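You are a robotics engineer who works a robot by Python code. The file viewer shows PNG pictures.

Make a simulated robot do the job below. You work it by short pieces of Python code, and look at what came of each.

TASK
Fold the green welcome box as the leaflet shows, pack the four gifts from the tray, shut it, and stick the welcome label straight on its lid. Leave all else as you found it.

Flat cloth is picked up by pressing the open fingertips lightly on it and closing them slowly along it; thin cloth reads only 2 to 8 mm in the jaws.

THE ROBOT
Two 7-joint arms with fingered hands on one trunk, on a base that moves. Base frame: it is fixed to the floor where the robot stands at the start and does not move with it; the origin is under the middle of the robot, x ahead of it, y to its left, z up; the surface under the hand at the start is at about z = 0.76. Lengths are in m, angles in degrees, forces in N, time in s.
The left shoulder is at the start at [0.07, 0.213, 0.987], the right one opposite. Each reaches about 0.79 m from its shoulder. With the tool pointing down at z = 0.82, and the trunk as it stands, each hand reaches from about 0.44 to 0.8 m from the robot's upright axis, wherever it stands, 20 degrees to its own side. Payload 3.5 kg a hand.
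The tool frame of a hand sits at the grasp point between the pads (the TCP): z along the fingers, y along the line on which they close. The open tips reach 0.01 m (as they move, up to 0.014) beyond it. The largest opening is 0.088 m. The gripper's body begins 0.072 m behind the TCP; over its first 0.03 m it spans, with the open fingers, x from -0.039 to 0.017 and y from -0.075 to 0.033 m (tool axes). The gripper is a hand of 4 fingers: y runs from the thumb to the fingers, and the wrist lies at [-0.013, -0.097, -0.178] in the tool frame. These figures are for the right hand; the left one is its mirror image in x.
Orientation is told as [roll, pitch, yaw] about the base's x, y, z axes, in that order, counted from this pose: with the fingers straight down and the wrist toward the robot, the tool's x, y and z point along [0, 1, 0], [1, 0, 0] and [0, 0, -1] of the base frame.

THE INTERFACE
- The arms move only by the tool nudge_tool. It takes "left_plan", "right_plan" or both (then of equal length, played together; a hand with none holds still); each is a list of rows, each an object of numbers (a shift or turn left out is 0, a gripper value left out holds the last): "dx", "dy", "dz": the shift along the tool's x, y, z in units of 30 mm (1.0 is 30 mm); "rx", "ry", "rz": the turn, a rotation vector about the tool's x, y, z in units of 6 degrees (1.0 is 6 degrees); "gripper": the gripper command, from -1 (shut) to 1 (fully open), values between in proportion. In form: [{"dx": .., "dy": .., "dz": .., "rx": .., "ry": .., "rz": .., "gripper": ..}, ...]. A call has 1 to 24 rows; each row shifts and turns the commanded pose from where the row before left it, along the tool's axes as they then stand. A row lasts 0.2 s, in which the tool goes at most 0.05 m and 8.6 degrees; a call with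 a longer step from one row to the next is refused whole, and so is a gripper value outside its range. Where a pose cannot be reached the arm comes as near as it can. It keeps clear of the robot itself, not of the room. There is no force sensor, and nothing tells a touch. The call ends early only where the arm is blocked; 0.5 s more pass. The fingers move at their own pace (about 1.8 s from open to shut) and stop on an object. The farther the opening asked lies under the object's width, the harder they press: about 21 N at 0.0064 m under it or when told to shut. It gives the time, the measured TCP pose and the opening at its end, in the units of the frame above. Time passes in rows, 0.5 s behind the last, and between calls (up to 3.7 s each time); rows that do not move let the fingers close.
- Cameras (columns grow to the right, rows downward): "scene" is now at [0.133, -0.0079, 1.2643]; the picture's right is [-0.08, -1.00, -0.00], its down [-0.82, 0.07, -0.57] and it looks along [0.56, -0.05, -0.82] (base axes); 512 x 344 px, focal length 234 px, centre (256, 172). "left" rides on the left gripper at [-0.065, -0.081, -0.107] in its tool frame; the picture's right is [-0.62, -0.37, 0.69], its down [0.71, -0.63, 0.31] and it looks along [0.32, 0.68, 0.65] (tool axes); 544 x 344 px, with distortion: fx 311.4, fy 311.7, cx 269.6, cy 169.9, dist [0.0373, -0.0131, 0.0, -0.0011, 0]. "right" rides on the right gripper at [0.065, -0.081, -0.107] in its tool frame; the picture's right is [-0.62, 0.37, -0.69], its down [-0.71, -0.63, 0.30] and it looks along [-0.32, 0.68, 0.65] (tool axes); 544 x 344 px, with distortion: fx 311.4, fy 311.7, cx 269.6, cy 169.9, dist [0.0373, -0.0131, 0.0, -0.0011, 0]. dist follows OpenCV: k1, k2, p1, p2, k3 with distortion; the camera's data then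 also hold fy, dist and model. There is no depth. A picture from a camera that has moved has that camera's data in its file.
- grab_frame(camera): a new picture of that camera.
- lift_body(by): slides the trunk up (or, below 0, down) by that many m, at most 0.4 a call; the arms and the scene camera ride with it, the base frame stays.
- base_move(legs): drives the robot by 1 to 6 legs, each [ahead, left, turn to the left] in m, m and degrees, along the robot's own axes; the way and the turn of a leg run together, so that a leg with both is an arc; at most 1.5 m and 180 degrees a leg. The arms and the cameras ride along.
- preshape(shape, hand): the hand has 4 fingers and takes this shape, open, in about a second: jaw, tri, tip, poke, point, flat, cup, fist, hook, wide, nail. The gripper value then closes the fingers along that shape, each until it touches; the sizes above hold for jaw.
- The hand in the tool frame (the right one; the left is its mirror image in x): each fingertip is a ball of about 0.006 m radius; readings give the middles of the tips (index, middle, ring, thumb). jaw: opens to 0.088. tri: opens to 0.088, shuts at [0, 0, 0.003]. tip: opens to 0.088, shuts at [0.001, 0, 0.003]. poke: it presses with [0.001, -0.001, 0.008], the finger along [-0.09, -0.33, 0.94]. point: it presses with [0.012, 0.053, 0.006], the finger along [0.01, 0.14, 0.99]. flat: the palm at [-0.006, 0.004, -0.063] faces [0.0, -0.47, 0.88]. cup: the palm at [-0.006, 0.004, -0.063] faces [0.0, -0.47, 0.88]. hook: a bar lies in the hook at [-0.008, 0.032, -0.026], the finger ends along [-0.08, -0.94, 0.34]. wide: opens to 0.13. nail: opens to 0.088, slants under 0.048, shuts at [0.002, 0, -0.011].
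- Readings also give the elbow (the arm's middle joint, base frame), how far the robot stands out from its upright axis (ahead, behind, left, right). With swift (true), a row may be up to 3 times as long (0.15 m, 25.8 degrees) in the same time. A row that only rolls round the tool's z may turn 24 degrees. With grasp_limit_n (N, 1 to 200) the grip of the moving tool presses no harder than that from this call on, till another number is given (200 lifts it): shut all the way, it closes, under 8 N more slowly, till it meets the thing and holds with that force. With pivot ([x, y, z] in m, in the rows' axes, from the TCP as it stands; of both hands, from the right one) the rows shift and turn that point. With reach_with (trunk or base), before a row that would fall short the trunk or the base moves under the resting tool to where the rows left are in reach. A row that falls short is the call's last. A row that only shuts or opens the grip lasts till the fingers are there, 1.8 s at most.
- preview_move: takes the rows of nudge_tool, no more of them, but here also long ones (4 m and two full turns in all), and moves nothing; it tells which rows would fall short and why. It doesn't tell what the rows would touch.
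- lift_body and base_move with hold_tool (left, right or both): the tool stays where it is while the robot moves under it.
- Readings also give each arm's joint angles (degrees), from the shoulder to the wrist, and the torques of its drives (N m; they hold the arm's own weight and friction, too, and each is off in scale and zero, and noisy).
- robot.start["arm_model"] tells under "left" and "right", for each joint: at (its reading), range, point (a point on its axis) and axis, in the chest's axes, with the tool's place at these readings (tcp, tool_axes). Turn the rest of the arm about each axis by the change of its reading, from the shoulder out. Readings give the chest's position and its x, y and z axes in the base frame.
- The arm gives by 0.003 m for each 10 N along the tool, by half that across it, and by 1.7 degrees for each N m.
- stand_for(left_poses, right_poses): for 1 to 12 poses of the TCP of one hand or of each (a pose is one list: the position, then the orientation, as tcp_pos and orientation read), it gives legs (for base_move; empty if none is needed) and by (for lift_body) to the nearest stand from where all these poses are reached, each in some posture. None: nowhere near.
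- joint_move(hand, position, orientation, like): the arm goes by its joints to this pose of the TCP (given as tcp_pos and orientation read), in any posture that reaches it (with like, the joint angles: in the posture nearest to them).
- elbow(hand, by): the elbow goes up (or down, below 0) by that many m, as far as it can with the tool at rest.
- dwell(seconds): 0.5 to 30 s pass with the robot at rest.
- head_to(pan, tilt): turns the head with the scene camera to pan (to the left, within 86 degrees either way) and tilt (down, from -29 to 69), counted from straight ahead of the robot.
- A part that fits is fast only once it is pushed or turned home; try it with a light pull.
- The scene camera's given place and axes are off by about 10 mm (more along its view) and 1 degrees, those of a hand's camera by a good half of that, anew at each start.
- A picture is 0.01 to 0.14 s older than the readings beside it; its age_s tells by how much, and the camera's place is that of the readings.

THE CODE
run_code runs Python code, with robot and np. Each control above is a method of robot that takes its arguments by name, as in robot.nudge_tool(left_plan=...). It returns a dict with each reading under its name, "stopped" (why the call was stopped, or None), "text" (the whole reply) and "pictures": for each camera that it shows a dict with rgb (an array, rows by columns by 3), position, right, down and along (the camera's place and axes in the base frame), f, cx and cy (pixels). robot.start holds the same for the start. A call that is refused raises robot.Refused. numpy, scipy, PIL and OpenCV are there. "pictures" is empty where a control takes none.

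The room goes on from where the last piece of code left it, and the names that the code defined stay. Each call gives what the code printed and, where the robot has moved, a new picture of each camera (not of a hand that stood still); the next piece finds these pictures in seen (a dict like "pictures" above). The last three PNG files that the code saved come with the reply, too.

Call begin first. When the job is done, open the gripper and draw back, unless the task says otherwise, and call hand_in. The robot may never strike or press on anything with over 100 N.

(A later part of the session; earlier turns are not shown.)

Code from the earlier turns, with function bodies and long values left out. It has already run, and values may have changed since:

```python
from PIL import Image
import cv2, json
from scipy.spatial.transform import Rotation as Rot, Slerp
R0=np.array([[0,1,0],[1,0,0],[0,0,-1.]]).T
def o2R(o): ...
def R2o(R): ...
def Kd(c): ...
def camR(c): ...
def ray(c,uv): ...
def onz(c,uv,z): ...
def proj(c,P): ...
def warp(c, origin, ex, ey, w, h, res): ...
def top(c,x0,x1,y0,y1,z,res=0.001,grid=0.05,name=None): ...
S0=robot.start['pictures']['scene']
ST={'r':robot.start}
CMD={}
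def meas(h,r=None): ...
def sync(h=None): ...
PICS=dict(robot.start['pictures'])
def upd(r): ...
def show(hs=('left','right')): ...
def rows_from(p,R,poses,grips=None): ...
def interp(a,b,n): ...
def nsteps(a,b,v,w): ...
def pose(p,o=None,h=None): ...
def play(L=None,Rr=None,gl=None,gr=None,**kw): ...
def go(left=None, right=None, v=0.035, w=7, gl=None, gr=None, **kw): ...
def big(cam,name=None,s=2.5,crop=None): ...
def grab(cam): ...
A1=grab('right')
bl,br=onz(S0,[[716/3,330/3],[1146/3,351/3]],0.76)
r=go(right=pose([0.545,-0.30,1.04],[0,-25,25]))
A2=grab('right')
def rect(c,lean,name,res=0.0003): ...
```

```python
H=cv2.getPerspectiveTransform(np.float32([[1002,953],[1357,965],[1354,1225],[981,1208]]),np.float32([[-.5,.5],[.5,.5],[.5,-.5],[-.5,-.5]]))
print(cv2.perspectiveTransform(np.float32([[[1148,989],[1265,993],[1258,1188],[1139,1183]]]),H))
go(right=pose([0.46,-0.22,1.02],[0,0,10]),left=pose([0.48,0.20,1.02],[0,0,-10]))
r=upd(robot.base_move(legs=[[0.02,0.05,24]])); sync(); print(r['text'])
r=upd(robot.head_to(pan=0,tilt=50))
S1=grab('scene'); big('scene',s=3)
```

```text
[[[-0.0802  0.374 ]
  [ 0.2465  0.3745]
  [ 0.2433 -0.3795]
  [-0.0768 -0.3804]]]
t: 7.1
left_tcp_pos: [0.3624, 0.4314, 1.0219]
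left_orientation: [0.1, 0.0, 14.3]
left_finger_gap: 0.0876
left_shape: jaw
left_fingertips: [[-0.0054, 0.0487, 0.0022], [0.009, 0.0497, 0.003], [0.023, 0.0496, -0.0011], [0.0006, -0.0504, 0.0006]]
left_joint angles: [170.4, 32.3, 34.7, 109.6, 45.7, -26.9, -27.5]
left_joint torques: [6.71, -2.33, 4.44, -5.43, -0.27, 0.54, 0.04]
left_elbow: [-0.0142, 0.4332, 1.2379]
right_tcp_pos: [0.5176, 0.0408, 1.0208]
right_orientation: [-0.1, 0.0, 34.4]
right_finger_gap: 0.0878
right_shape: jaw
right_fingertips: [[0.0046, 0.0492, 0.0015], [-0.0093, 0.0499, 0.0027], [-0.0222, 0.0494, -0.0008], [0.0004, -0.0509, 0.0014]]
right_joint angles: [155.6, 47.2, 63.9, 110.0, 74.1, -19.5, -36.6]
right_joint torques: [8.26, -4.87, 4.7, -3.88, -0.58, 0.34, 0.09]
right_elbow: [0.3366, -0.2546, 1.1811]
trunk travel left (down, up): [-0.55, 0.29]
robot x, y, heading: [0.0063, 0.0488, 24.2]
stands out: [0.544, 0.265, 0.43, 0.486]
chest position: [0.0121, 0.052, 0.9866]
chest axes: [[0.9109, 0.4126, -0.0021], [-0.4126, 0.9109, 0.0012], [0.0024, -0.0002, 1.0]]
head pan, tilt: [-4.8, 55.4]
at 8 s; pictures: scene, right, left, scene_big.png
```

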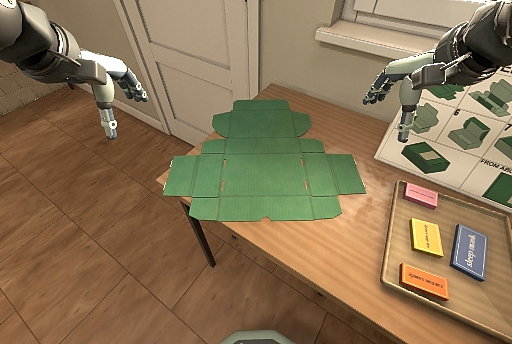

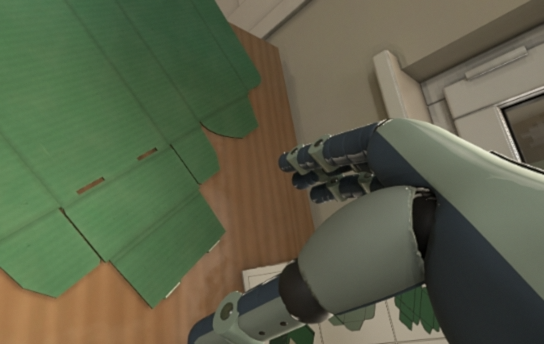

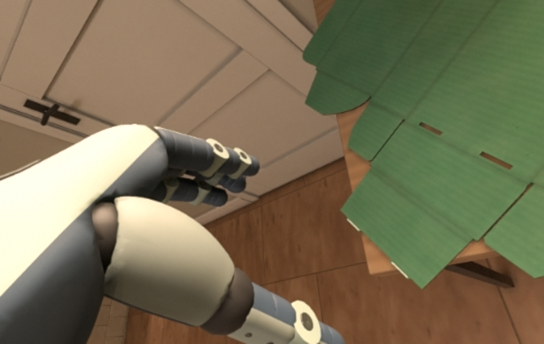

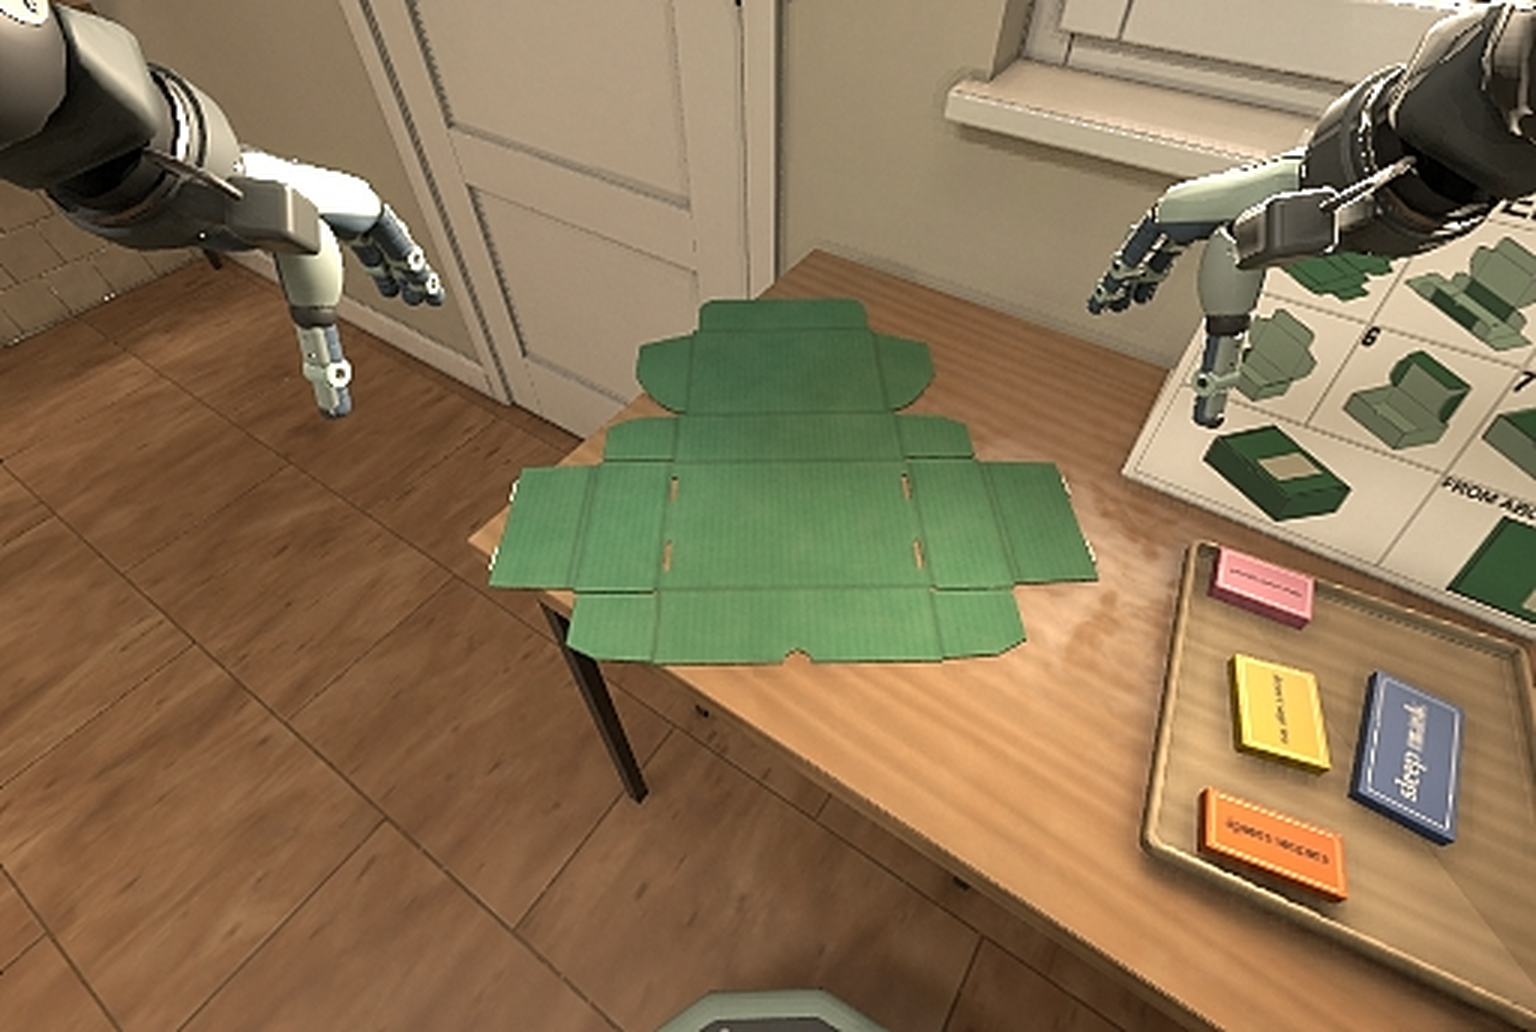

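```python
def Rz(a): return Rot.from_euler('z',a,degrees=True).as_matrix()
BOX=dict(c=np.array([0.53,0.275,0.0]),yaw=24.0)
def W(p): return BOX['c']+Rz(BOX['yaw'])@np.array(p,float)
def Wi(p): return (np.array(p,float)-BOX['c'])@Rz(BOX['yaw'])
def BP(p,o): 
    o=np.array(o,float); R=o if o.shape==(3,3) else o2R(o)
    return (W(p),Rz(BOX['yaw'])@R)
CAL=[('scene',S0),('scene',S1),('right',grab('right')),('left',grab('left'))]
sets=[([-0.02,0.17,0.93],[0,15,-15],[-0.02,-0.17,0.93],[0,15,15]),
      ([0.02,0.12,0.88],[0,10,0],[0.02,-0.12,0.88],[0,10,0]),
      ([0.05,0.20,0.95],[-15,0,-40],[0.05,-0.20,0.95],[15,0,40]),
      ([0.12,0.14,0.92],[0,0,-25],[0.12,-0.14,0.92],[0,0,25]),
      ([0.0,0.16,0.98],[10,20,10],[0.0,-0.16,0.98],[-10,20,-10]),
      ([-0.04,0.22,0.90],[0,0,-55],[-0.04,-0.22,0.92],[0,0,55])]
for a,b,c,d in sets:
    r=go(left=BP(a,b),right=BP(c,d)); show()
    CAL+= [('right',grab('right')),('left',grab('left'))]
ims=[c['rgb'] for k,c in CAL[4:]]
Image.fromarray(np.vstack([np.hstack([ims[i+1],ims[i],ims[i+3],ims[i+2]]) for i in range(0,12,4)])).save('cal.png')
```

```text
left p [0.4435 0.4231 0.9293] o [0.0, 14.9, 8.9] gap 0.0876 err [ 0.0009  0.0009 -0.0007] rerr [ 0.  -0.1 -0.1] q [145.1, 17.8, 35.7, 87.3, 42.0, -35.8, -34.1]
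right p [0.5802 0.1139 0.9311] o [0.1, 14.8, 39.1] gap 0.0876 err [-0.0007  0.0023  0.0011] rerr [ 0.2 -0.1  0.1] q [135.8, 27.4, 56.3, 83.6, 65.4, -26.6, -47.7]
left p [0.5    0.3936 0.8783] o [-0.2, 9.8, 23.9] gap 0.0874 err [ 0.0005  0.0008 -0.0017] rerr [-0.1 -0.3 -0.1] q [135.6, 9.4, 39.5, 83.4, 43.8, -22.8, -14.9]
right p [0.5985 0.1741 0.8805] o [-0.1, 10.0, 24.0] gap 0.0876 err [0.0014 0.0006 0.0005] rerr [-0.1 -0.   0. ] q [127.4, 18.8, 57.5, 80.6, 62.8, -14.0, -27.4]
left p [0.4944 0.4786 0.9488] o [-15.1, -0.1, -15.9] gap 0.0874 err [ 0.0001  0.0006 -0.0012] rerr [-0.1 -0.1  0.1] q [131.3, 27.3, 35.6, 62.4, 17.1, -55.7, -52.6]
right p [0.6579 0.1134 0.9511] o [14.8, 0.4, 64.2] gap 0.0876 err [0.0009 0.0008 0.0011] rerr [-0.4 -0.   0.2] q [126.5, 29.8, 49.6, 55.6, 42.1, -55.0, -73.1]
left p [0.5833 0.4515 0.9198] o [-0.1, -0.2, -1.1] gap 0.0874 err [ 0.0006 -0.0002 -0.0002] rerr [-0.1 -0.2 -0.1] q [126.5, 9.6, 33.5, 55.5, 23.7, -36.6, -42.7]
right p [0.6965 0.1964 0.9195] o [0.0, -0.3, 49.0] gap 0.0876 err [-0.0001  0.0005 -0.0005] rerr [ 0.2 -0.2  0. ] q [120.8, 15.6, 53.3, 50.5, 45.6, -30.0, -63.2]
left p [0.4667 0.4224 0.9815] o [9.6, 19.8, 33.7] gap 0.0874 err [0.0018 0.0012 0.0015] rerr [-0.2 -0.4 -0.2] q [141.4, -4.8, 25.6, 60.3, 57.8, -56.5, -29.1]
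right p [0.5956 0.1297 0.9815] o [-9.9, 20.1, 14.2] gap 0.0876 err [0.0005 0.0009 0.0015] rerr [0.1 0.1 0.2] q [137.2, -0.8, 34.2, 53.6, 74.5, -49.9, -43.5]
left p [0.4057 0.4609 0.899 ] o [0.3, -0.2, -31.2] gap 0.0874 err [ 0.0017  0.0012 -0.001 ] rerr [ 0.2 -0.3 -0.2] q [146.1, 40.8, 30.0, 97.8, 21.9, -35.5, -75.0]
right p [0.5836 0.0592 0.9205] o [0.0, -0.1, 79.0] gap 0.0876 err [0.0007 0.0014 0.0005] rerr [ 0.1 -0.  -0. ] q [144.6, 46.4, 39.7, 94.6, 36.2, -37.9, -82.4]
at 20 s; pictures: scene, right, left
```

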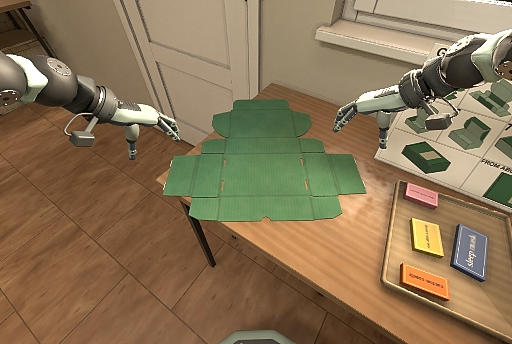

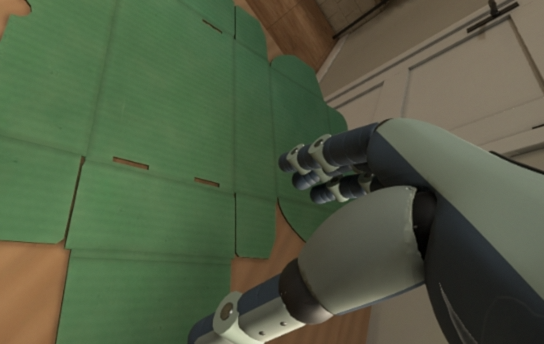

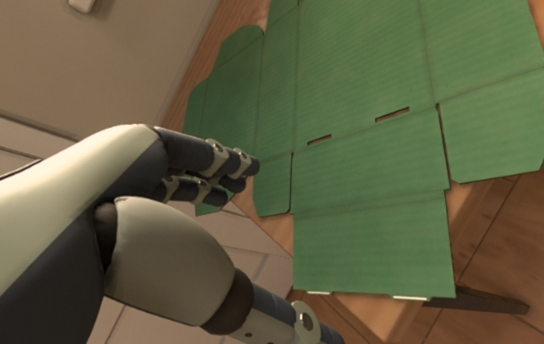

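```python
def btop(c,a0,a1,l0,l1,z,res=0.001,grid=0.05,name=None):
    w=int(round((l1-l0)/res));h=int(round((a1-a0)/res)); Rb=Rz(BOX['yaw'])
    im=warp(c,W([a1,l1,z]),-Rb[:,1],-Rb[:,0],w,h,res).copy()
    if grid:
        for x in np.arange(np.ceil(a0/grid)*grid,a1,grid):
            j=int(round((a1-x)/res)); cv2.putText(im,'%.2f'%x,(2,j-2),0,0.4,(255,255,0),1)
            for y in np.arange(np.ceil(l0/grid)*grid,l1,grid):
                i=int(round((l1-y)/res)); cv2.drawMarker(im,(i,j),(255,255,0),cv2.MARKER_CROSS,7,1)
        for y in np.arange(np.ceil(l0/grid)*grid,l1,grid):
            i=int(round((l1-y)/res)); cv2.putText(im,'%.2f'%y,(i-14,12),0,0.4,(255,255,0),1)
    if name: Image.fromarray(im).save(name)
    return im
T=[btop(c,-0.2,0.4,-0.3,0.3,0.763,res=0.0015,grid=0.1) for k,c in CAL]
Image.fromarray(np.vstack([np.hstack(T[i:i+4]) for i in range(0,16,4)])).save('cal.png')
```

```text
at 20 s; pictures: cal.png
```

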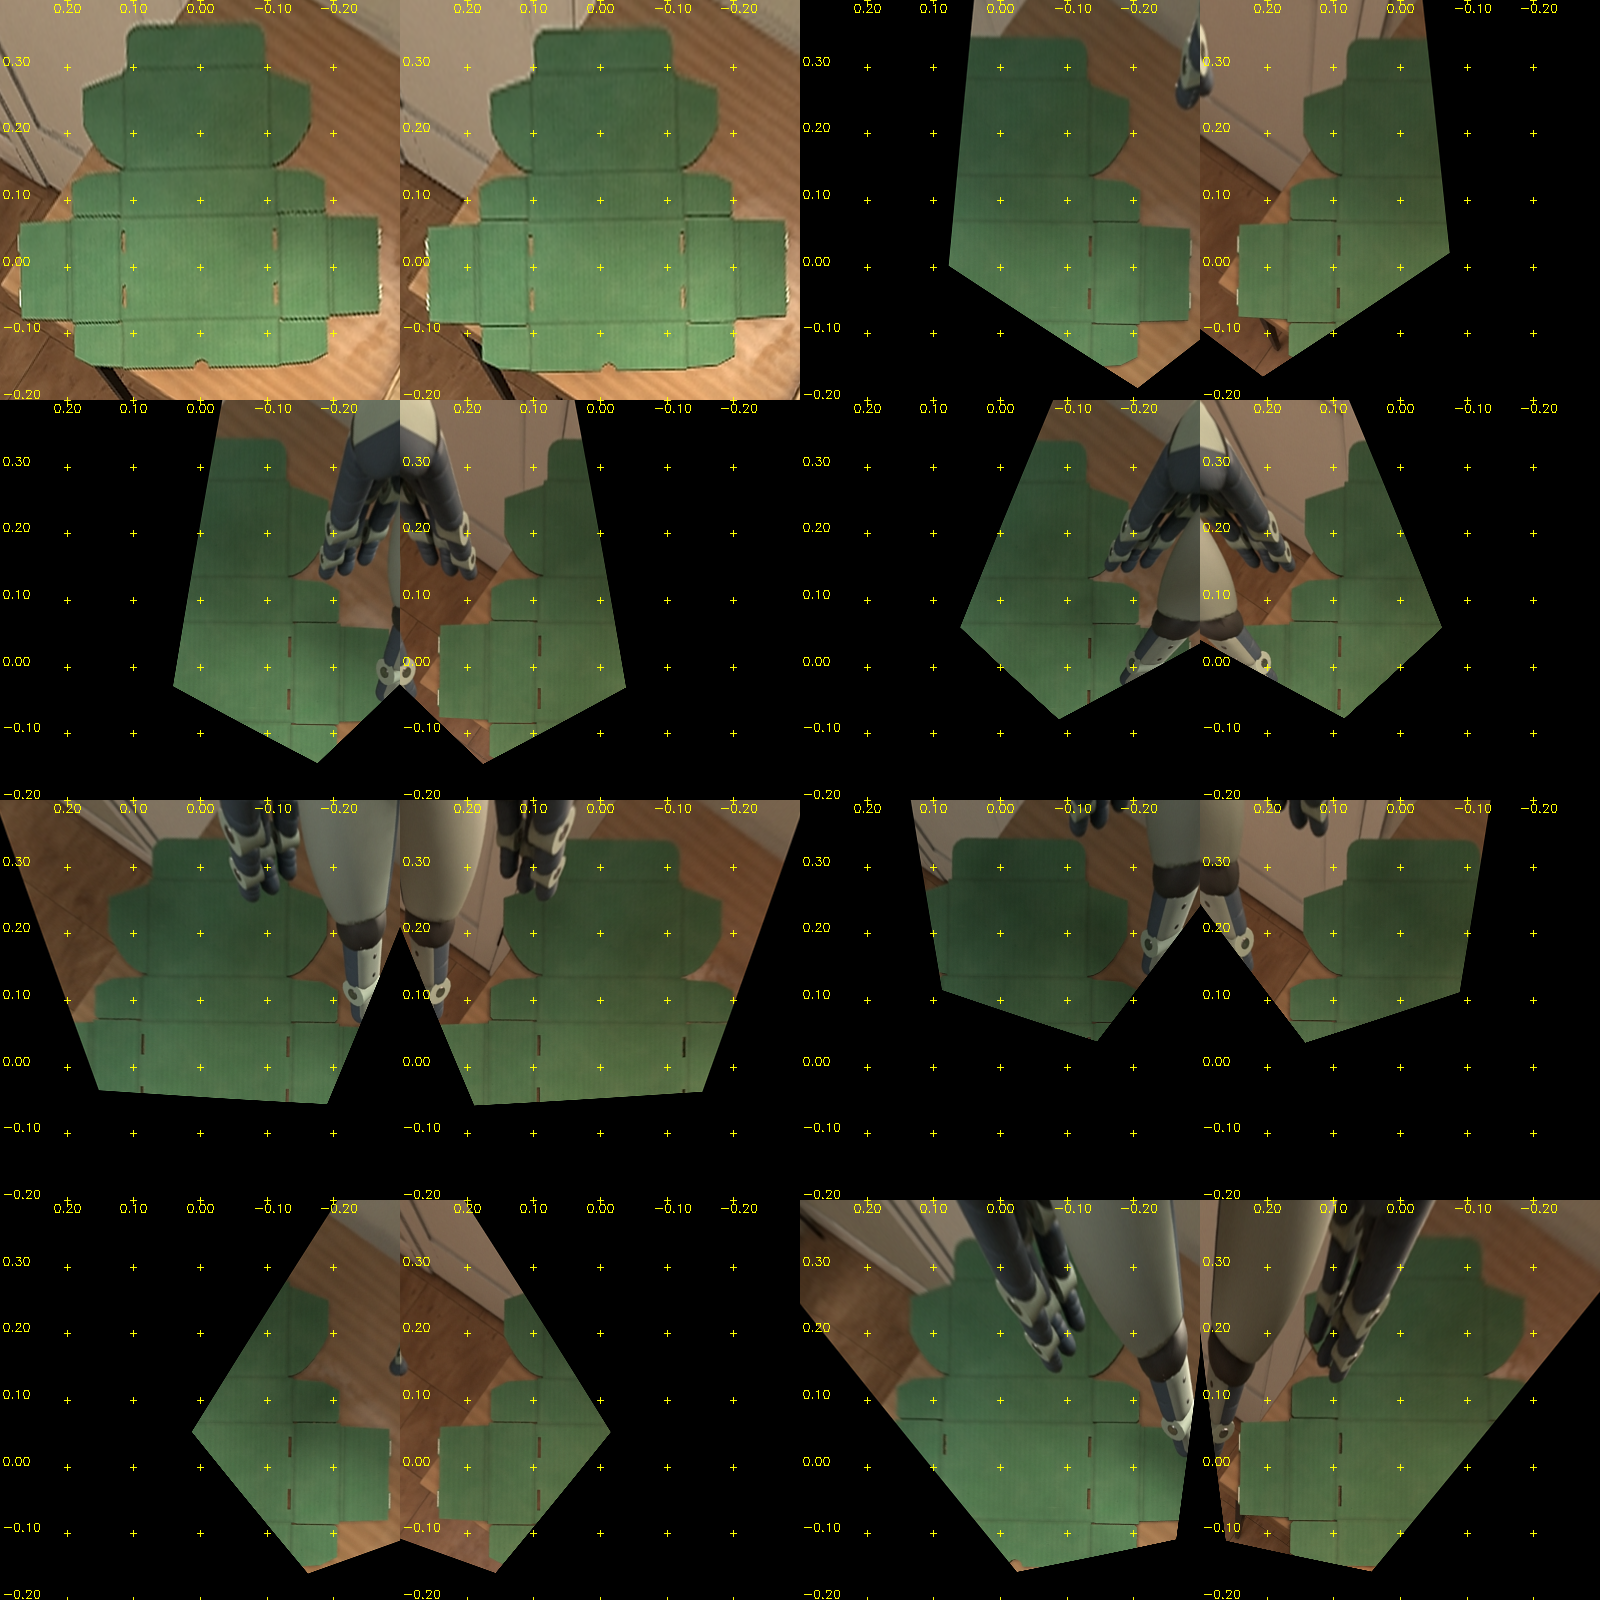

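```python
go(left=BP([-0.06,0.27,1.05],[0,0,-10]),right=BP([-0.06,-0.27,1.05],[0,0,10]))
for pan,tilt in [(25,45),(-25,60),(0,35)]:
    upd(robot.head_to(pan=pan,tilt=tilt)); CAL.append(('scene',grab('scene')))
upd(robot.lift_body(by=-0.15)); sync()
for pan,tilt in [(0,55),(20,35),(-20,40),(0,42)]:
    upd(robot.head_to(pan=pan,tilt=tilt)); CAL.append(('scene',grab('scene')))
CAL+= [('right',grab('right')),('left',grab('left'))]
print(ST['r']['text'])
btop(CAL[15][1],-0.17,0.16,-0.05,0.28,0.763,res=0.0003,grid=0.02,name='l.png');
btop(CAL[22][1],-0.2,0.4,-0.3,0.3,0.763,res=0.0005,grid=0.05,name='s.png');
```

```text
t: 33.5
left_tcp_pos: [0.3647, 0.497, 0.9003]
left_orientation: [0.0, -0.2, 14.0]
left_finger_gap: 0.0874
left_shape: jaw
left_fingertips: [[-0.0054, 0.0487, 0.0022], [0.009, 0.0497, 0.003], [0.023, 0.0496, -0.0011], [0.0006, -0.0504, 0.0006]]
left_joint angles: [166.2, 36.1, 35.5, 95.3, 52.8, -31.9, -43.3]
left_joint torques: [7.92, -2.86, 5.4, -4.56, -0.44, 0.42, 0.06]
left_elbow: [-0.0074, 0.4543, 1.0722]
right_tcp_pos: [0.5864, 0.0041, 0.8998]
right_orientation: [-0.2, 0.1, 34.0]
right_finger_gap: 0.0876
right_shape: jaw
right_fingertips: [[0.0046, 0.0492, 0.0015], [-0.0093, 0.0499, 0.0027], [-0.0222, 0.0494, -0.0008], [0.0004, -0.0509, 0.0014]]
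right_joint angles: [162.0, 41.7, 44.3, 92.1, 64.0, -28.8, -51.1]
right_joint torques: [9.83, -5.82, 4.52, -3.53, -0.58, 0.28, 0.09]
right_elbow: [0.322, -0.2403, 1.0508]
trunk travel left (down, up): [-0.4, 0.44]
robot x, y, heading: [0.0064, 0.0489, 24.2]
stands out: [0.573, 0.265, 0.451, 0.473]
chest position: [0.0105, 0.0529, 0.8376]
chest axes: [[0.911, 0.4124, -0.0025], [-0.4124, 0.911, 0.0001], [0.0023, 0.0009, 1.0]]
head pan, tilt: [0.0, 42.0]
at 34 s; pictures: scene, right, left, l.png, s.png
```

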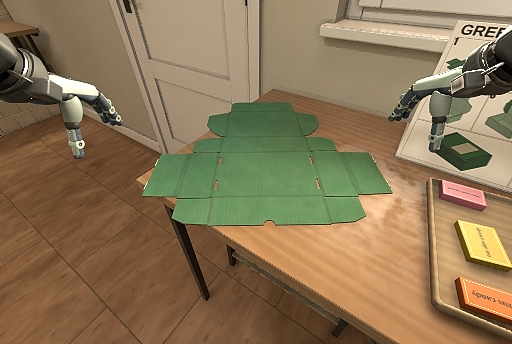

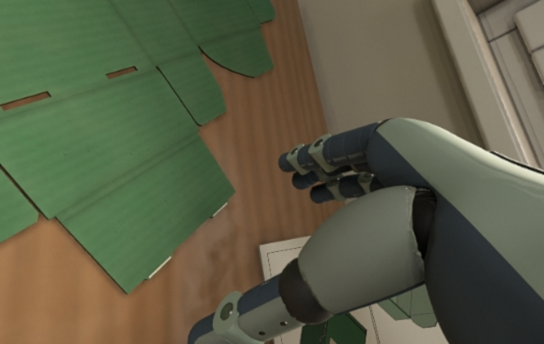

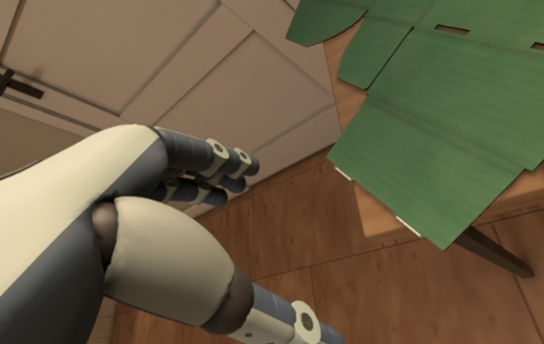

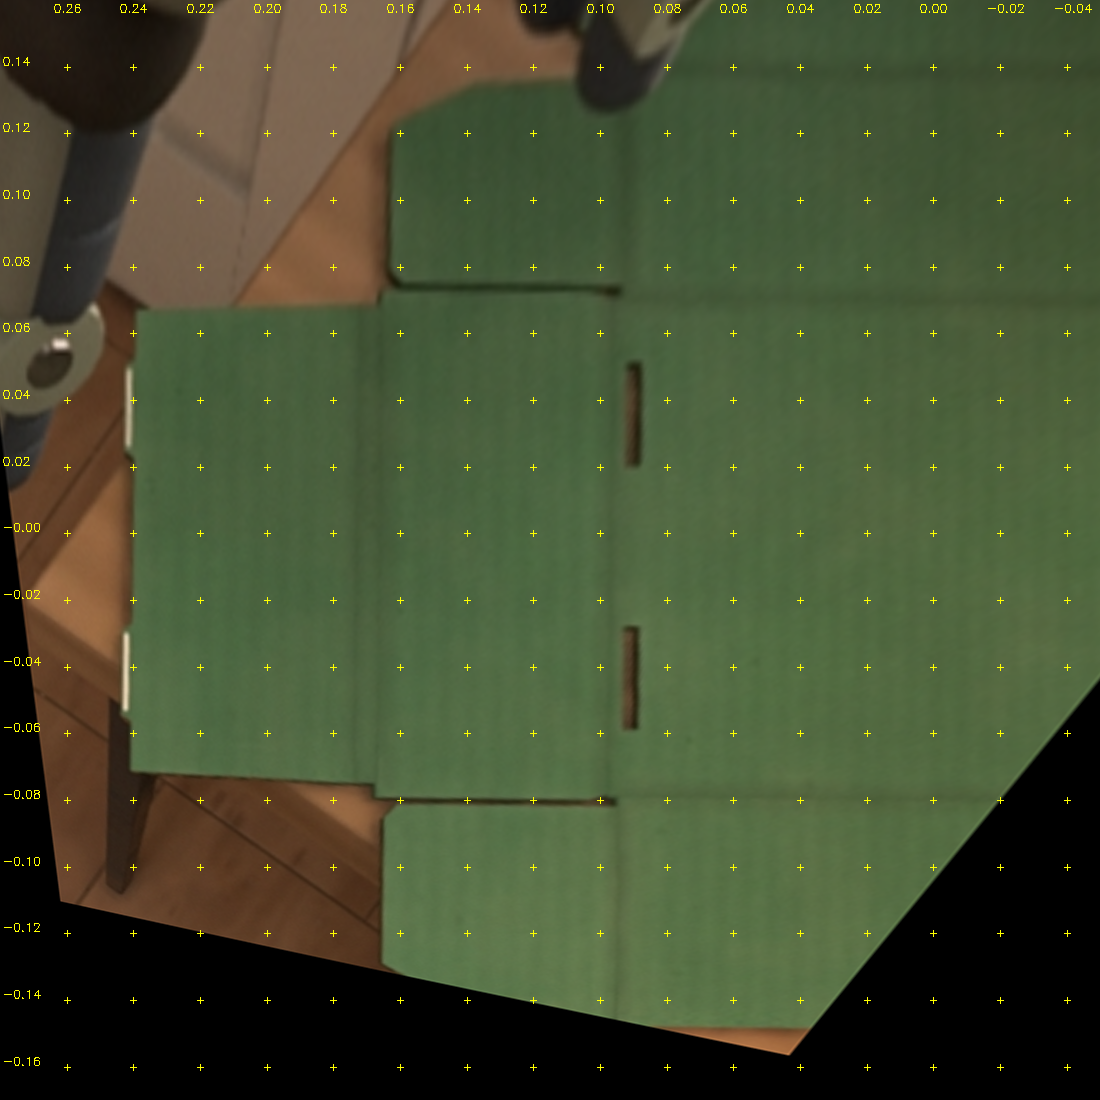

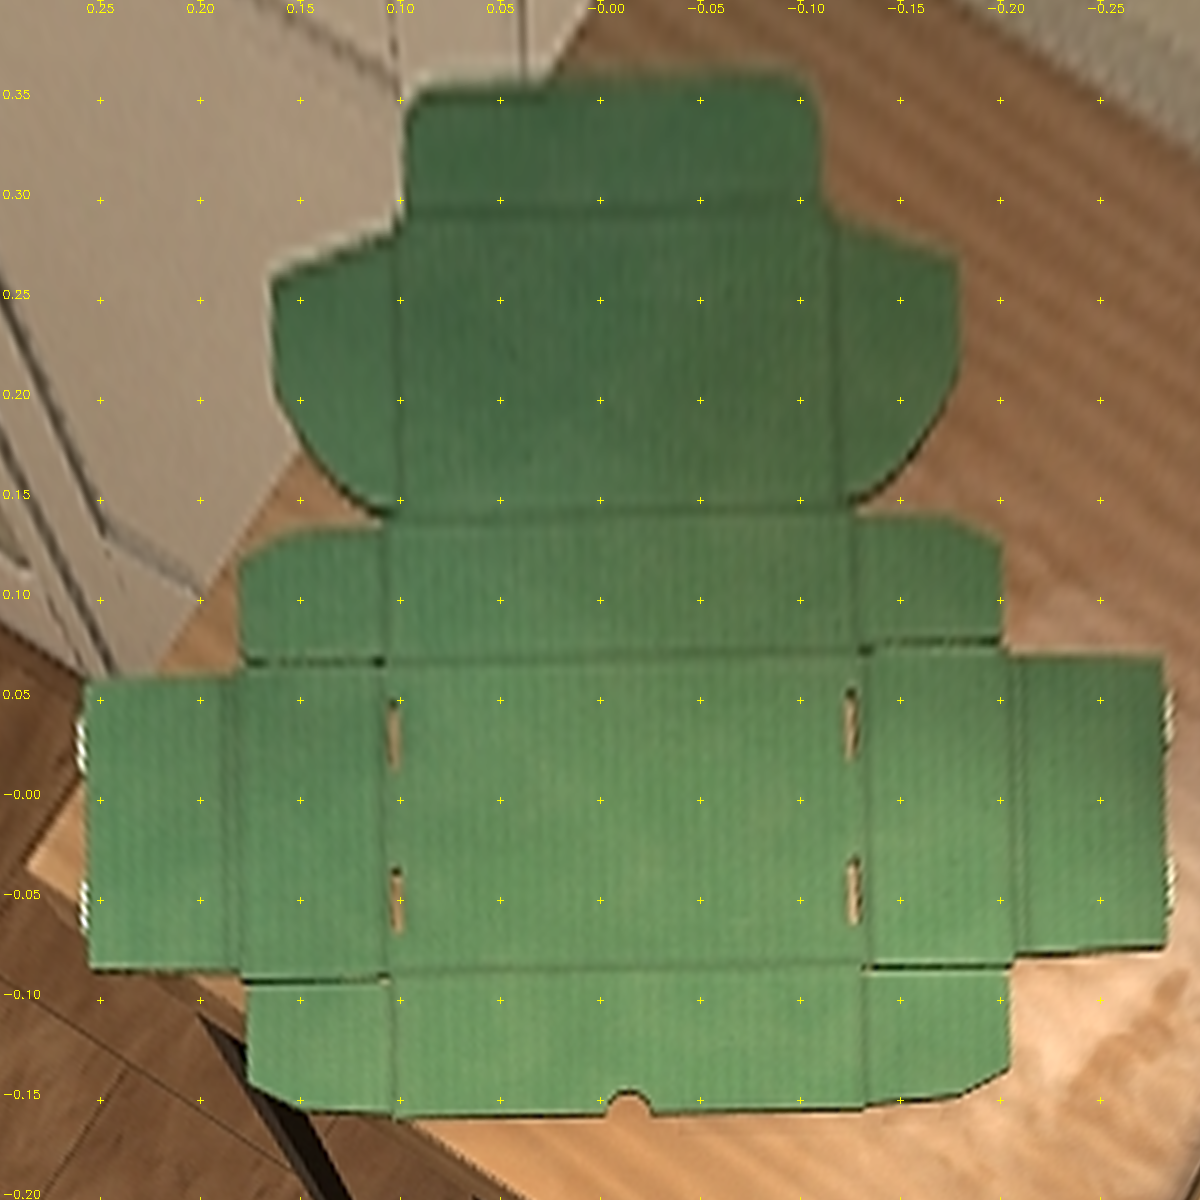

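```python
from scipy.optimize import least_squares
OFF={k:np.zeros(6) for k in ('scene','left','right')}
def fix(k,c,off=None):
    off=OFF[k] if off is None else off
    R=camR(c); d=dict(c); d['position']=np.array(c['position'])+R@off[:3]
    R2=R@Rot.from_rotvec(off[3:]).as_matrix(); d['right'],d['down'],d['along']=R2.T
    return d
polyR=np.array([(272,150),(330,125),(390,110),(544,160),(544,344),(180,344),(185,315),(275,260),(305,212)])
MASK={'scene':np.full((344,512),255,'u1')}
m=np.full((344,544),255,'u1'); cv2.fillPoly(m,[polyR],0); MASK['right']=m
m=np.full((344,544),255,'u1'); cv2.fillPoly(m,[np.c_[540-polyR[:,0],polyR[:,1]+4]],0); m[160:,:10]=0; MASK['left']=m
def green(im):
    f=im.astype('f4'); g=(f[...,1]-f[...,0])/(f.sum(-1)+10); return np.clip(g,-0.03,0.05)
px=[(394,735),(397,902),(851,724),(853,892),(630,1097),(86,683),(91,967),(1163,660),(1166,945),(245,1080),(1008,1068),(240,566),(1001,547),(273,283),(958,262),(380,520),(858,510),(243,975),(1012,960),(236,668),(1003,648),(412,100),(812,88),(398,228),(828,215)]
KP=np.array([W([0.4-v*0.0005,0.3-u*0.0005,0.763]) for u,v in px])
def patch(k,c,P,n,res=0.0005):
    Rb=Rz(BOX['yaw']); o=P+Rb[:,1]*res*(n-1)/2+Rb[:,0]*res*(n-1)/2
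    im=warp(c,o,-Rb[:,1],-Rb[:,0],n,n,res)
    d=dict(c); d['rgb']=MASK[k]; mk=warp(d,o,-Rb[:,1],-Rb[:,0],n,n,res)
    return green(im),mk
def match(KP,TEMP,srch):
    obs=[]; Rb=Rz(BOX['yaw'])
    for vi,(k,c0) in enumerate(CAL):
        c=fix(k,c0)
        for j,P in enumerate(KP):
            n=TEMP[j].shape[0]
            g,mk=patch(k,c,P,n+2*srch)
            sc=cv2.matchTemplate(g,TEMP[j],cv2.TM_CCOEFF_NORMED)
            y,x=np.unravel_index(np.nanargmax(sc),sc.shape)
            if sc[y,x]<0.72 or min(x,y)==0 or max(x,y)==2*srch or mk[y:y+n,x:x+n].min()<200: continue
            dx=0.5*(sc[y,x-1]-sc[y,x+1])/(sc[y,x-1]-2*sc[y,x]+sc[y,x+1]); dy=0.5*(sc[y-1,x]-sc[y+1,x])/(sc[y-1,x]-2*sc[y,x]+sc[y+1,x])
            Q=P-Rb[:,1]*0.0005*(x+dx-srch)-Rb[:,0]*0.0005*(y+dy-srch)
            obs.append((vi,j,proj(c,Q)[0]))
    return obs
def ba(obs,KP):
    keys=['scene','left','right']
    byv={}
    for vi,j,uv in obs: byv.setdefault(vi,[]).append((j,uv))
    def res(x):
        out=[x[:18]/np.tile([.008]*3+[.012]*3,3)*0.5]; P=x[18:].reshape(-1,3)
        for vi,l in byv.items():
            k,c=CAL[vi]; cc=fix(k,c,x[6*keys.index(k):][:6])
            out.append((proj(cc,P[[j for j,_ in l]])-np.array([u for _,u in l])).ravel())
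        out.append((P-KP).ravel()/0.1)
        return np.concatenate(out)
    x0=np.r_[np.concatenate([OFF[k] for k in keys]),KP.ravel()]
    s=least_squares(res,x0,loss='soft_l1',f_scale=0.7,x_scale=0.001)
    for i,k in enumerate(keys): OFF[k]=s.x[6*i:6*i+6]
    print('n',len(obs),'median res',np.median(np.abs(s.fun[18:-KP.size])),{k:(OFF[k][:3].round(4),np.degrees(OFF[k][3:]).round(2)) for k in keys})
    return s.x[18:].reshape(-1,3)
TEMP=[patch('scene',CAL[22][1],P,81)[0] for P in KP]
obs=match(KP,TEMP,56); KP=ba(obs,KP)
for it in range(2):
    # templates: mean over the views
    TEMP=[]
    for j,P in enumerate(KP):
        gs=[]
        for vi,jj,uv in obs:
            if jj==j:
                k,c=CAL[vi]; c=fix(k,c); gs.append(patch(k,c,onz(c,[uv],P[2])[0],81)[0])
        TEMP.append(np.median(gs,0).astype('f4'))
    obs=match(KP,TEMP,14); KP=ba(obs,KP)
print(np.c_[np.array([Wi(p) for p in KP]),[sum(o[1]==j for o in obs) for j in range(len(KP))]])
```

```text
n 343 median res 0.16750347871732174 {'scene': (array([ 0.0057, -0.0014,  0.0206]), array([-0.19,  0.77,  1.2 ])), 'left': (array([ 0.0005, -0.0032, -0.0004]), array([ 0.14,  0.27, -0.45])), 'right': (array([ 0.0016, -0.0006, -0.0013]), array([ 0.19, -0.3 , -0.46]))}
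n 346 median res 0.14843292716166445 {'scene': (array([ 0.0056, -0.0015,  0.0206]), array([-0.2 ,  0.77,  1.2 ])), 'left': (array([ 0.0003, -0.0032, -0.0005]), array([ 0.13,  0.29, -0.45])), 'right': (array([ 0.0015, -0.0003, -0.0013]), array([ 0.25, -0.25, -0.49]))}
n 346 median res 0.1501536868643285 {'scene': (array([ 0.0056, -0.0015,  0.0206]), array([-0.2 ,  0.78,  1.2 ])), 'left': (array([ 0.0003, -0.0032, -0.0004]), array([ 0.14,  0.29, -0.43])), 'right': (array([ 0.0015, -0.0003, -0.0014]), array([ 0.25, -0.26, -0.49]))}
[[ 0.0331  0.0862  0.7636 17.    ]
 [-0.0461  0.0865  0.7625 12.    ]
 [ 0.0308 -0.1333  0.7633 17.    ]
 [-0.0489 -0.1323  0.7632 13.    ]
 [-0.144  -0.0235  0.7629  9.    ]
 [ 0.059   0.2327  0.765  13.    ]
 [-0.0736  0.2353  0.7623 13.    ]
 [ 0.0588 -0.2841  0.7618 12.    ]
 [-0.0795 -0.2817  0.7636 10.    ]
 [-0.1277  0.1633  0.7587  9.    ]
 [-0.1356 -0.2051  0.7634 10.    ]
 [ 0.1152  0.1585  0.7632 17.    ]
 [ 0.1146 -0.2079  0.762  12.    ]
 [ 0.2486  0.1383  0.7638 17.    ]
 [ 0.251  -0.1906  0.7623 14.    ]
 [ 0.1356  0.0891  0.7636 17.    ]
 [ 0.1343 -0.1408  0.7615 18.    ]
 [-0.0794  0.1621  0.7627 13.    ]
 [-0.0841 -0.2077  0.7634 12.    ]
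 [ 0.0679  0.1615  0.7632 17.    ]
 [ 0.067  -0.208   0.7615 13.    ]
 [ 0.333   0.0697  0.7645 14.    ]
 [ 0.3363 -0.1231  0.762  15.    ]
 [ 0.2742  0.0773  0.7637 16.    ]
 [ 0.2769 -0.1297  0.7611 16.    ]]
at 34 s; pictures: none, as the robot has not moved
```

```python
def grab(cam):
    r=robot.grab_frame(camera=cam); PICS[cam]=fix(cam,r['pictures'][cam]); return PICS[cam]
c=KP[:4].mean(0); c[2]=0
d=(KP[[22,21,24,23]].mean(0)-KP[:4].mean(0)); e=(KP[[5,6,0,1]].mean(0)-KP[[7,8,2,3]].mean(0))
print(np.degrees(np.arctan2(d[1],d[0])),np.degrees(np.arctan2(e[1],e[0]))-90)
BOX['c']=c; BOX['yaw']=np.degrees(np.arctan2(e[1],e[0]))-90
def mosaic(views,a0,a1,l0,l1,z,res,grid,name):
    acc=0;ws=0
    for k,c in views:
        im=btop(c,a0,a1,l0,l1,z,res,0).astype('f4')
        d=dict(c); d['rgb']=MASK[k]; mk=btop(d,a0,a1,l0,l1,z,res,0)
        mk=cv2.erode((mk>250).astype('u1'),np.ones((9,9)))
        h,w=mk.shape; jj,ii=np.mgrid[:h,:w]; o=Wi(c['position'])
        d2=(a1-jj*res-o[0])**2+(l1-ii*res-o[1])**2+(z-o[2])**2
        wt=mk*(c['f']/300*0.2/np.sqrt(d2))**6
        acc=acc+im*wt[...,None]; ws=ws+wt
    im=np.clip(acc/(ws[...,None]+1e-12)*1.4,0,255).astype('u1')
    for x in np.arange(np.ceil(a0/grid)*grid,a1,grid):
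        j=int(round((a1-x)/res)); cv2.putText(im,'%.2f'%x,(2,j-2),0,0.4,(255,255,0),1)
        for y in np.arange(np.ceil(l0/grid)*grid,l1,grid):
            cv2.drawMarker(im,(int(round((l1-y)/res)),j),(255,255,0),cv2.MARKER_CROSS,5,1)
    for y in np.arange(np.ceil(l0/grid)*grid,l1,grid):
        cv2.putText(im,'%.2f'%y,(int(round((l1-y)/res))-14,12),0,0.4,(255,255,0),1)
    Image.fromarray(im).save(name)
V=[(k,fix(k,c)) for k,c in CAL]
mosaic(V,-0.18,0.38,-0.3,0.3,0.763,0.0004,0.04,'m.png')
top(fix('scene',S0),0.15,1.05,-0.65,0.65,0.76,res=0.001,name='t0.png');print(BOX)
```

```text
23.411671689431316 23.562267148125173
{'c': array([0.5323, 0.2506, 0.    ]), 'yaw': np.float64(23.562267148125173)}
at 34 s; pictures: m.png, t0.png
```

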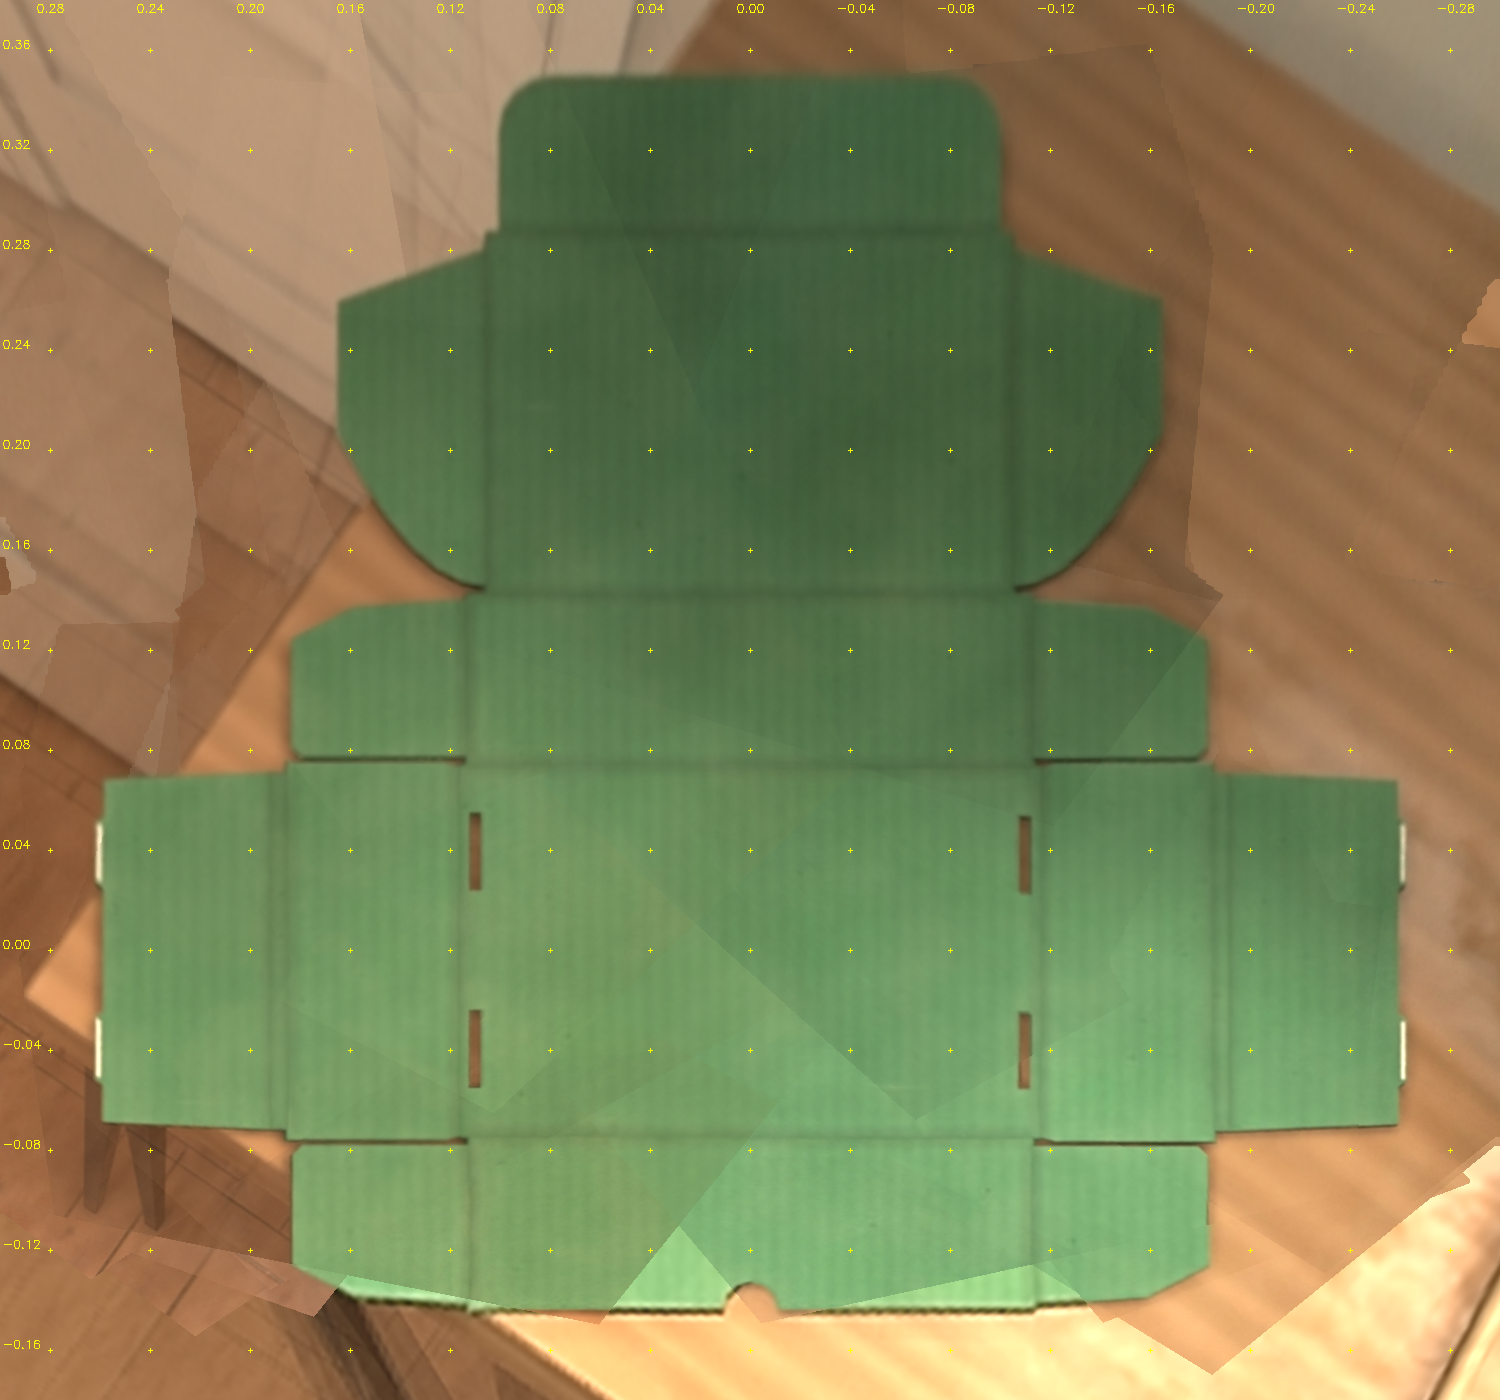

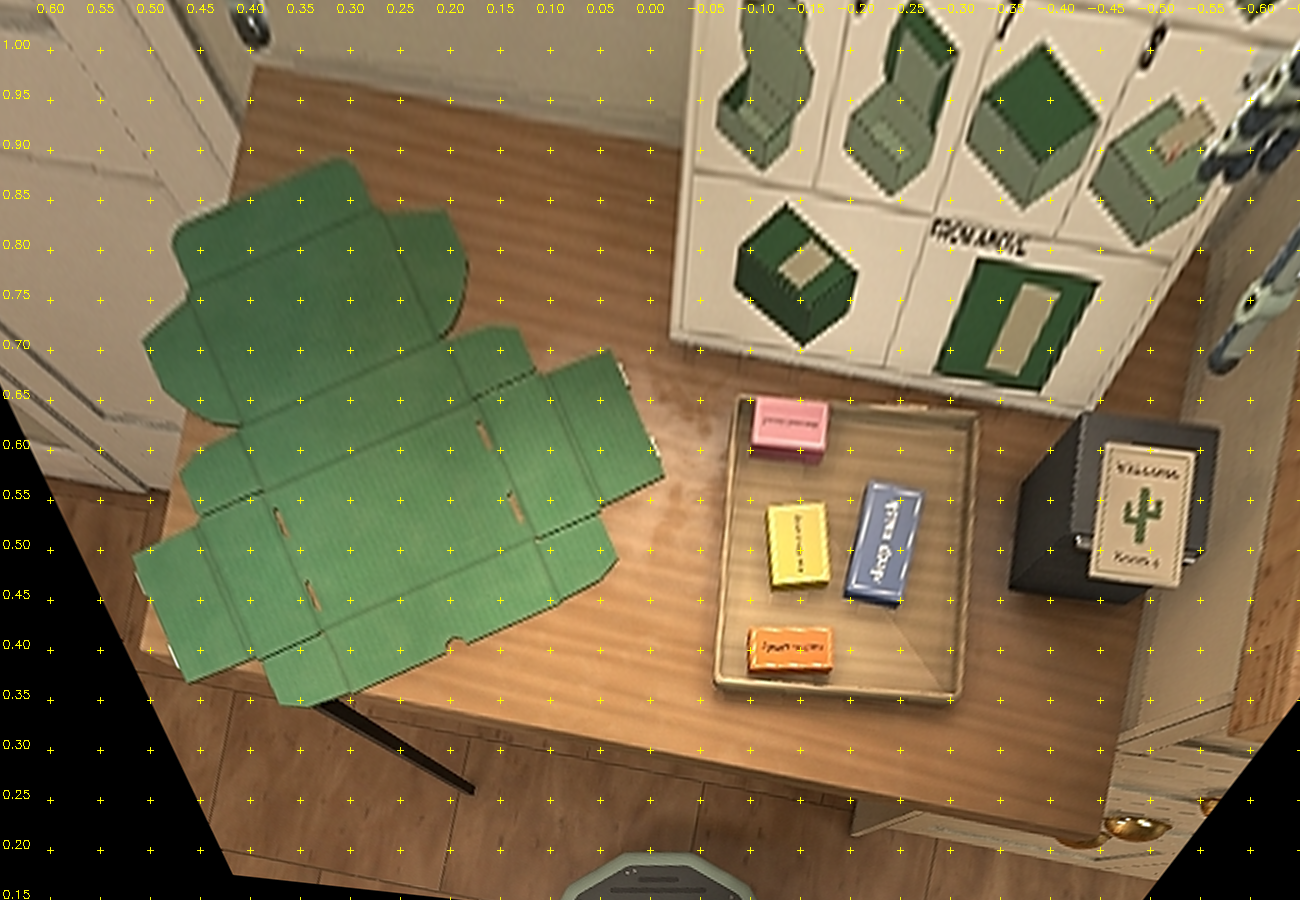

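```python
upd(robot.lift_body(by=0.07)); sync()
go(right=BP([-0.10,-0.04,0.98],[0,0,80]))
upd(robot.head_to(pan=-8,tilt=25))
def side(c,h,name=None,res=0.0006):
    p,R=meas(h); n=int(0.24/res)
    im=warp(c,p+R@[0,0.11,-0.21],-R[:,1],R[:,2],n,n,res).copy()
    for y in np.arange(-0.12,0.11,0.02):
        for z in np.arange(-0.2,0.03,0.02):
            cv2.drawMarker(im,(int(round((0.11-y)/res)),int(round((z+0.21)/res))),(255,0,0) if abs(y)<1e-6 or abs(z)<1e-6 else (255,255,0),cv2.MARKER_CROSS,5,1)
    return im
def grip(left=None,right=None,**kw):
    a={}
    if left is not None: a['left_plan']=[{'gripper':left}]
    if right is not None: a['right_plan']=[{'gripper':right}]
    return upd(robot.nudge_tool(**a,**kw))
ims=[]
for sh,g in [('jaw',1),('jaw',-1),('nail',1),('nail',-0.2),('nail',-1),('poke',None),('point',None),('flat',None),('hook',None),('fist',None),('wide',None),('tip',-1)]:
    if ST['r']['right_shape']!=sh: upd(robot.preshape(shape=sh,hand='right'))
    if g is not None: grip(right=g)
    print(sh,g,ST['r']['right_finger_gap'],ST['r']['right_fingertips'])
    im=side(grab('scene'),'right'); cv2.putText(im,'%s %s'%(sh,g),(5,20),0,0.7,(255,255,255),2); ims.append(im)
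Image.fromarray(np.vstack([np.hstack(ims[i:i+4]) for i in range(0,12,4)])).save('shapes.png')
show()
```

```text
jaw 1 0.0876 [[0.0046, 0.0492, 0.0015], [-0.0093, 0.0499, 0.0027], [-0.0222, 0.0494, -0.0008], [0.0004, -0.0509, 0.0014]]
jaw -1 0.0 [[0.0042, 0.002, 0.0033], [-0.0091, 0.0009, 0.0028], [-0.0232, 0.002, -0.0001], [-0.0003, -0.0049, 0.0035]]
nail 1 0.0823 [[-0.0004, 0.0492, 0.0022], [-0.0067, -0.0029, -0.0392], [-0.0208, -0.0057, -0.046], [0.0002, -0.0499, 0.0005]]
nail -0.2 0.0359 [[0.0013, 0.0236, -0.0108], [-0.0067, -0.0032, -0.0399], [-0.0208, -0.0057, -0.046], [0.0009, -0.0237, -0.0122]]
nail -1 0.0001 [[0.0029, 0.0026, -0.0106], [-0.0077, -0.003, -0.0383], [-0.0208, -0.0057, -0.046], [0.0019, -0.0065, -0.0103]]
poke None 0.0001 [[0.0007, 0.0043, 0.0042], [-0.0074, -0.0026, -0.0381], [-0.0218, -0.0064, -0.043], [0.01, 0.0013, -0.0323]]
point None 0.0001 [[0.0119, 0.0534, -0.0013], [-0.0077, -0.0072, -0.0433], [-0.0213, -0.0089, -0.0476], [0.0161, 0.0281, -0.0221]]
flat None 0.0807 [[0.0099, 0.0772, -0.0162], [-0.009, 0.081, -0.0085], [-0.0278, 0.0758, -0.0138], [0.0369, 0.0459, -0.0395]]
hook None 0.04 [[0.0073, 0.0296, -0.0128], [-0.0081, 0.0331, -0.0075], [-0.0243, 0.029, -0.0114], [0.041, 0.0435, -0.0363]]
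fist None 0.0 [[0.0046, -0.0057, -0.0448], [-0.0079, -0.0072, -0.0442], [-0.0209, -0.008, -0.049], [0.0175, 0.0168, -0.0161]]
wide None 0.1079 [[0.0048, 0.0643, -0.0088], [-0.009, 0.0678, -0.0101], [-0.023, 0.0615, -0.0077], [0.0014, -0.0675, -0.0091]]
tip -1 0.0 [[0.0024, 0.0041, 0.0031], [-0.007, -0.0027, -0.04], [-0.021, -0.0068, -0.0454], [0.0001, -0.0049, 0.0037]]
left p [0.3647 0.496  0.9685] o [-0.1, -0.2, 14.0] gap 0.0874 err [ 0.     -0.0001  0.0005] rerr [0. 0. 0.] q [166.5, 36.0, 35.2, 95.5, 52.5, -32.0, -43.2]
right p [0.4546 0.1743 0.9815] o [0.0, -0.2, 103.8] gap 0.0 err [-0.0021  0.0003  0.0015] rerr [0.2 0.  0.2] q [150.0, 29.1, 57.5, 87.4, 36.9, -59.6, -77.9]
at 60 s; pictures: scene, right, left, shapes.png
```

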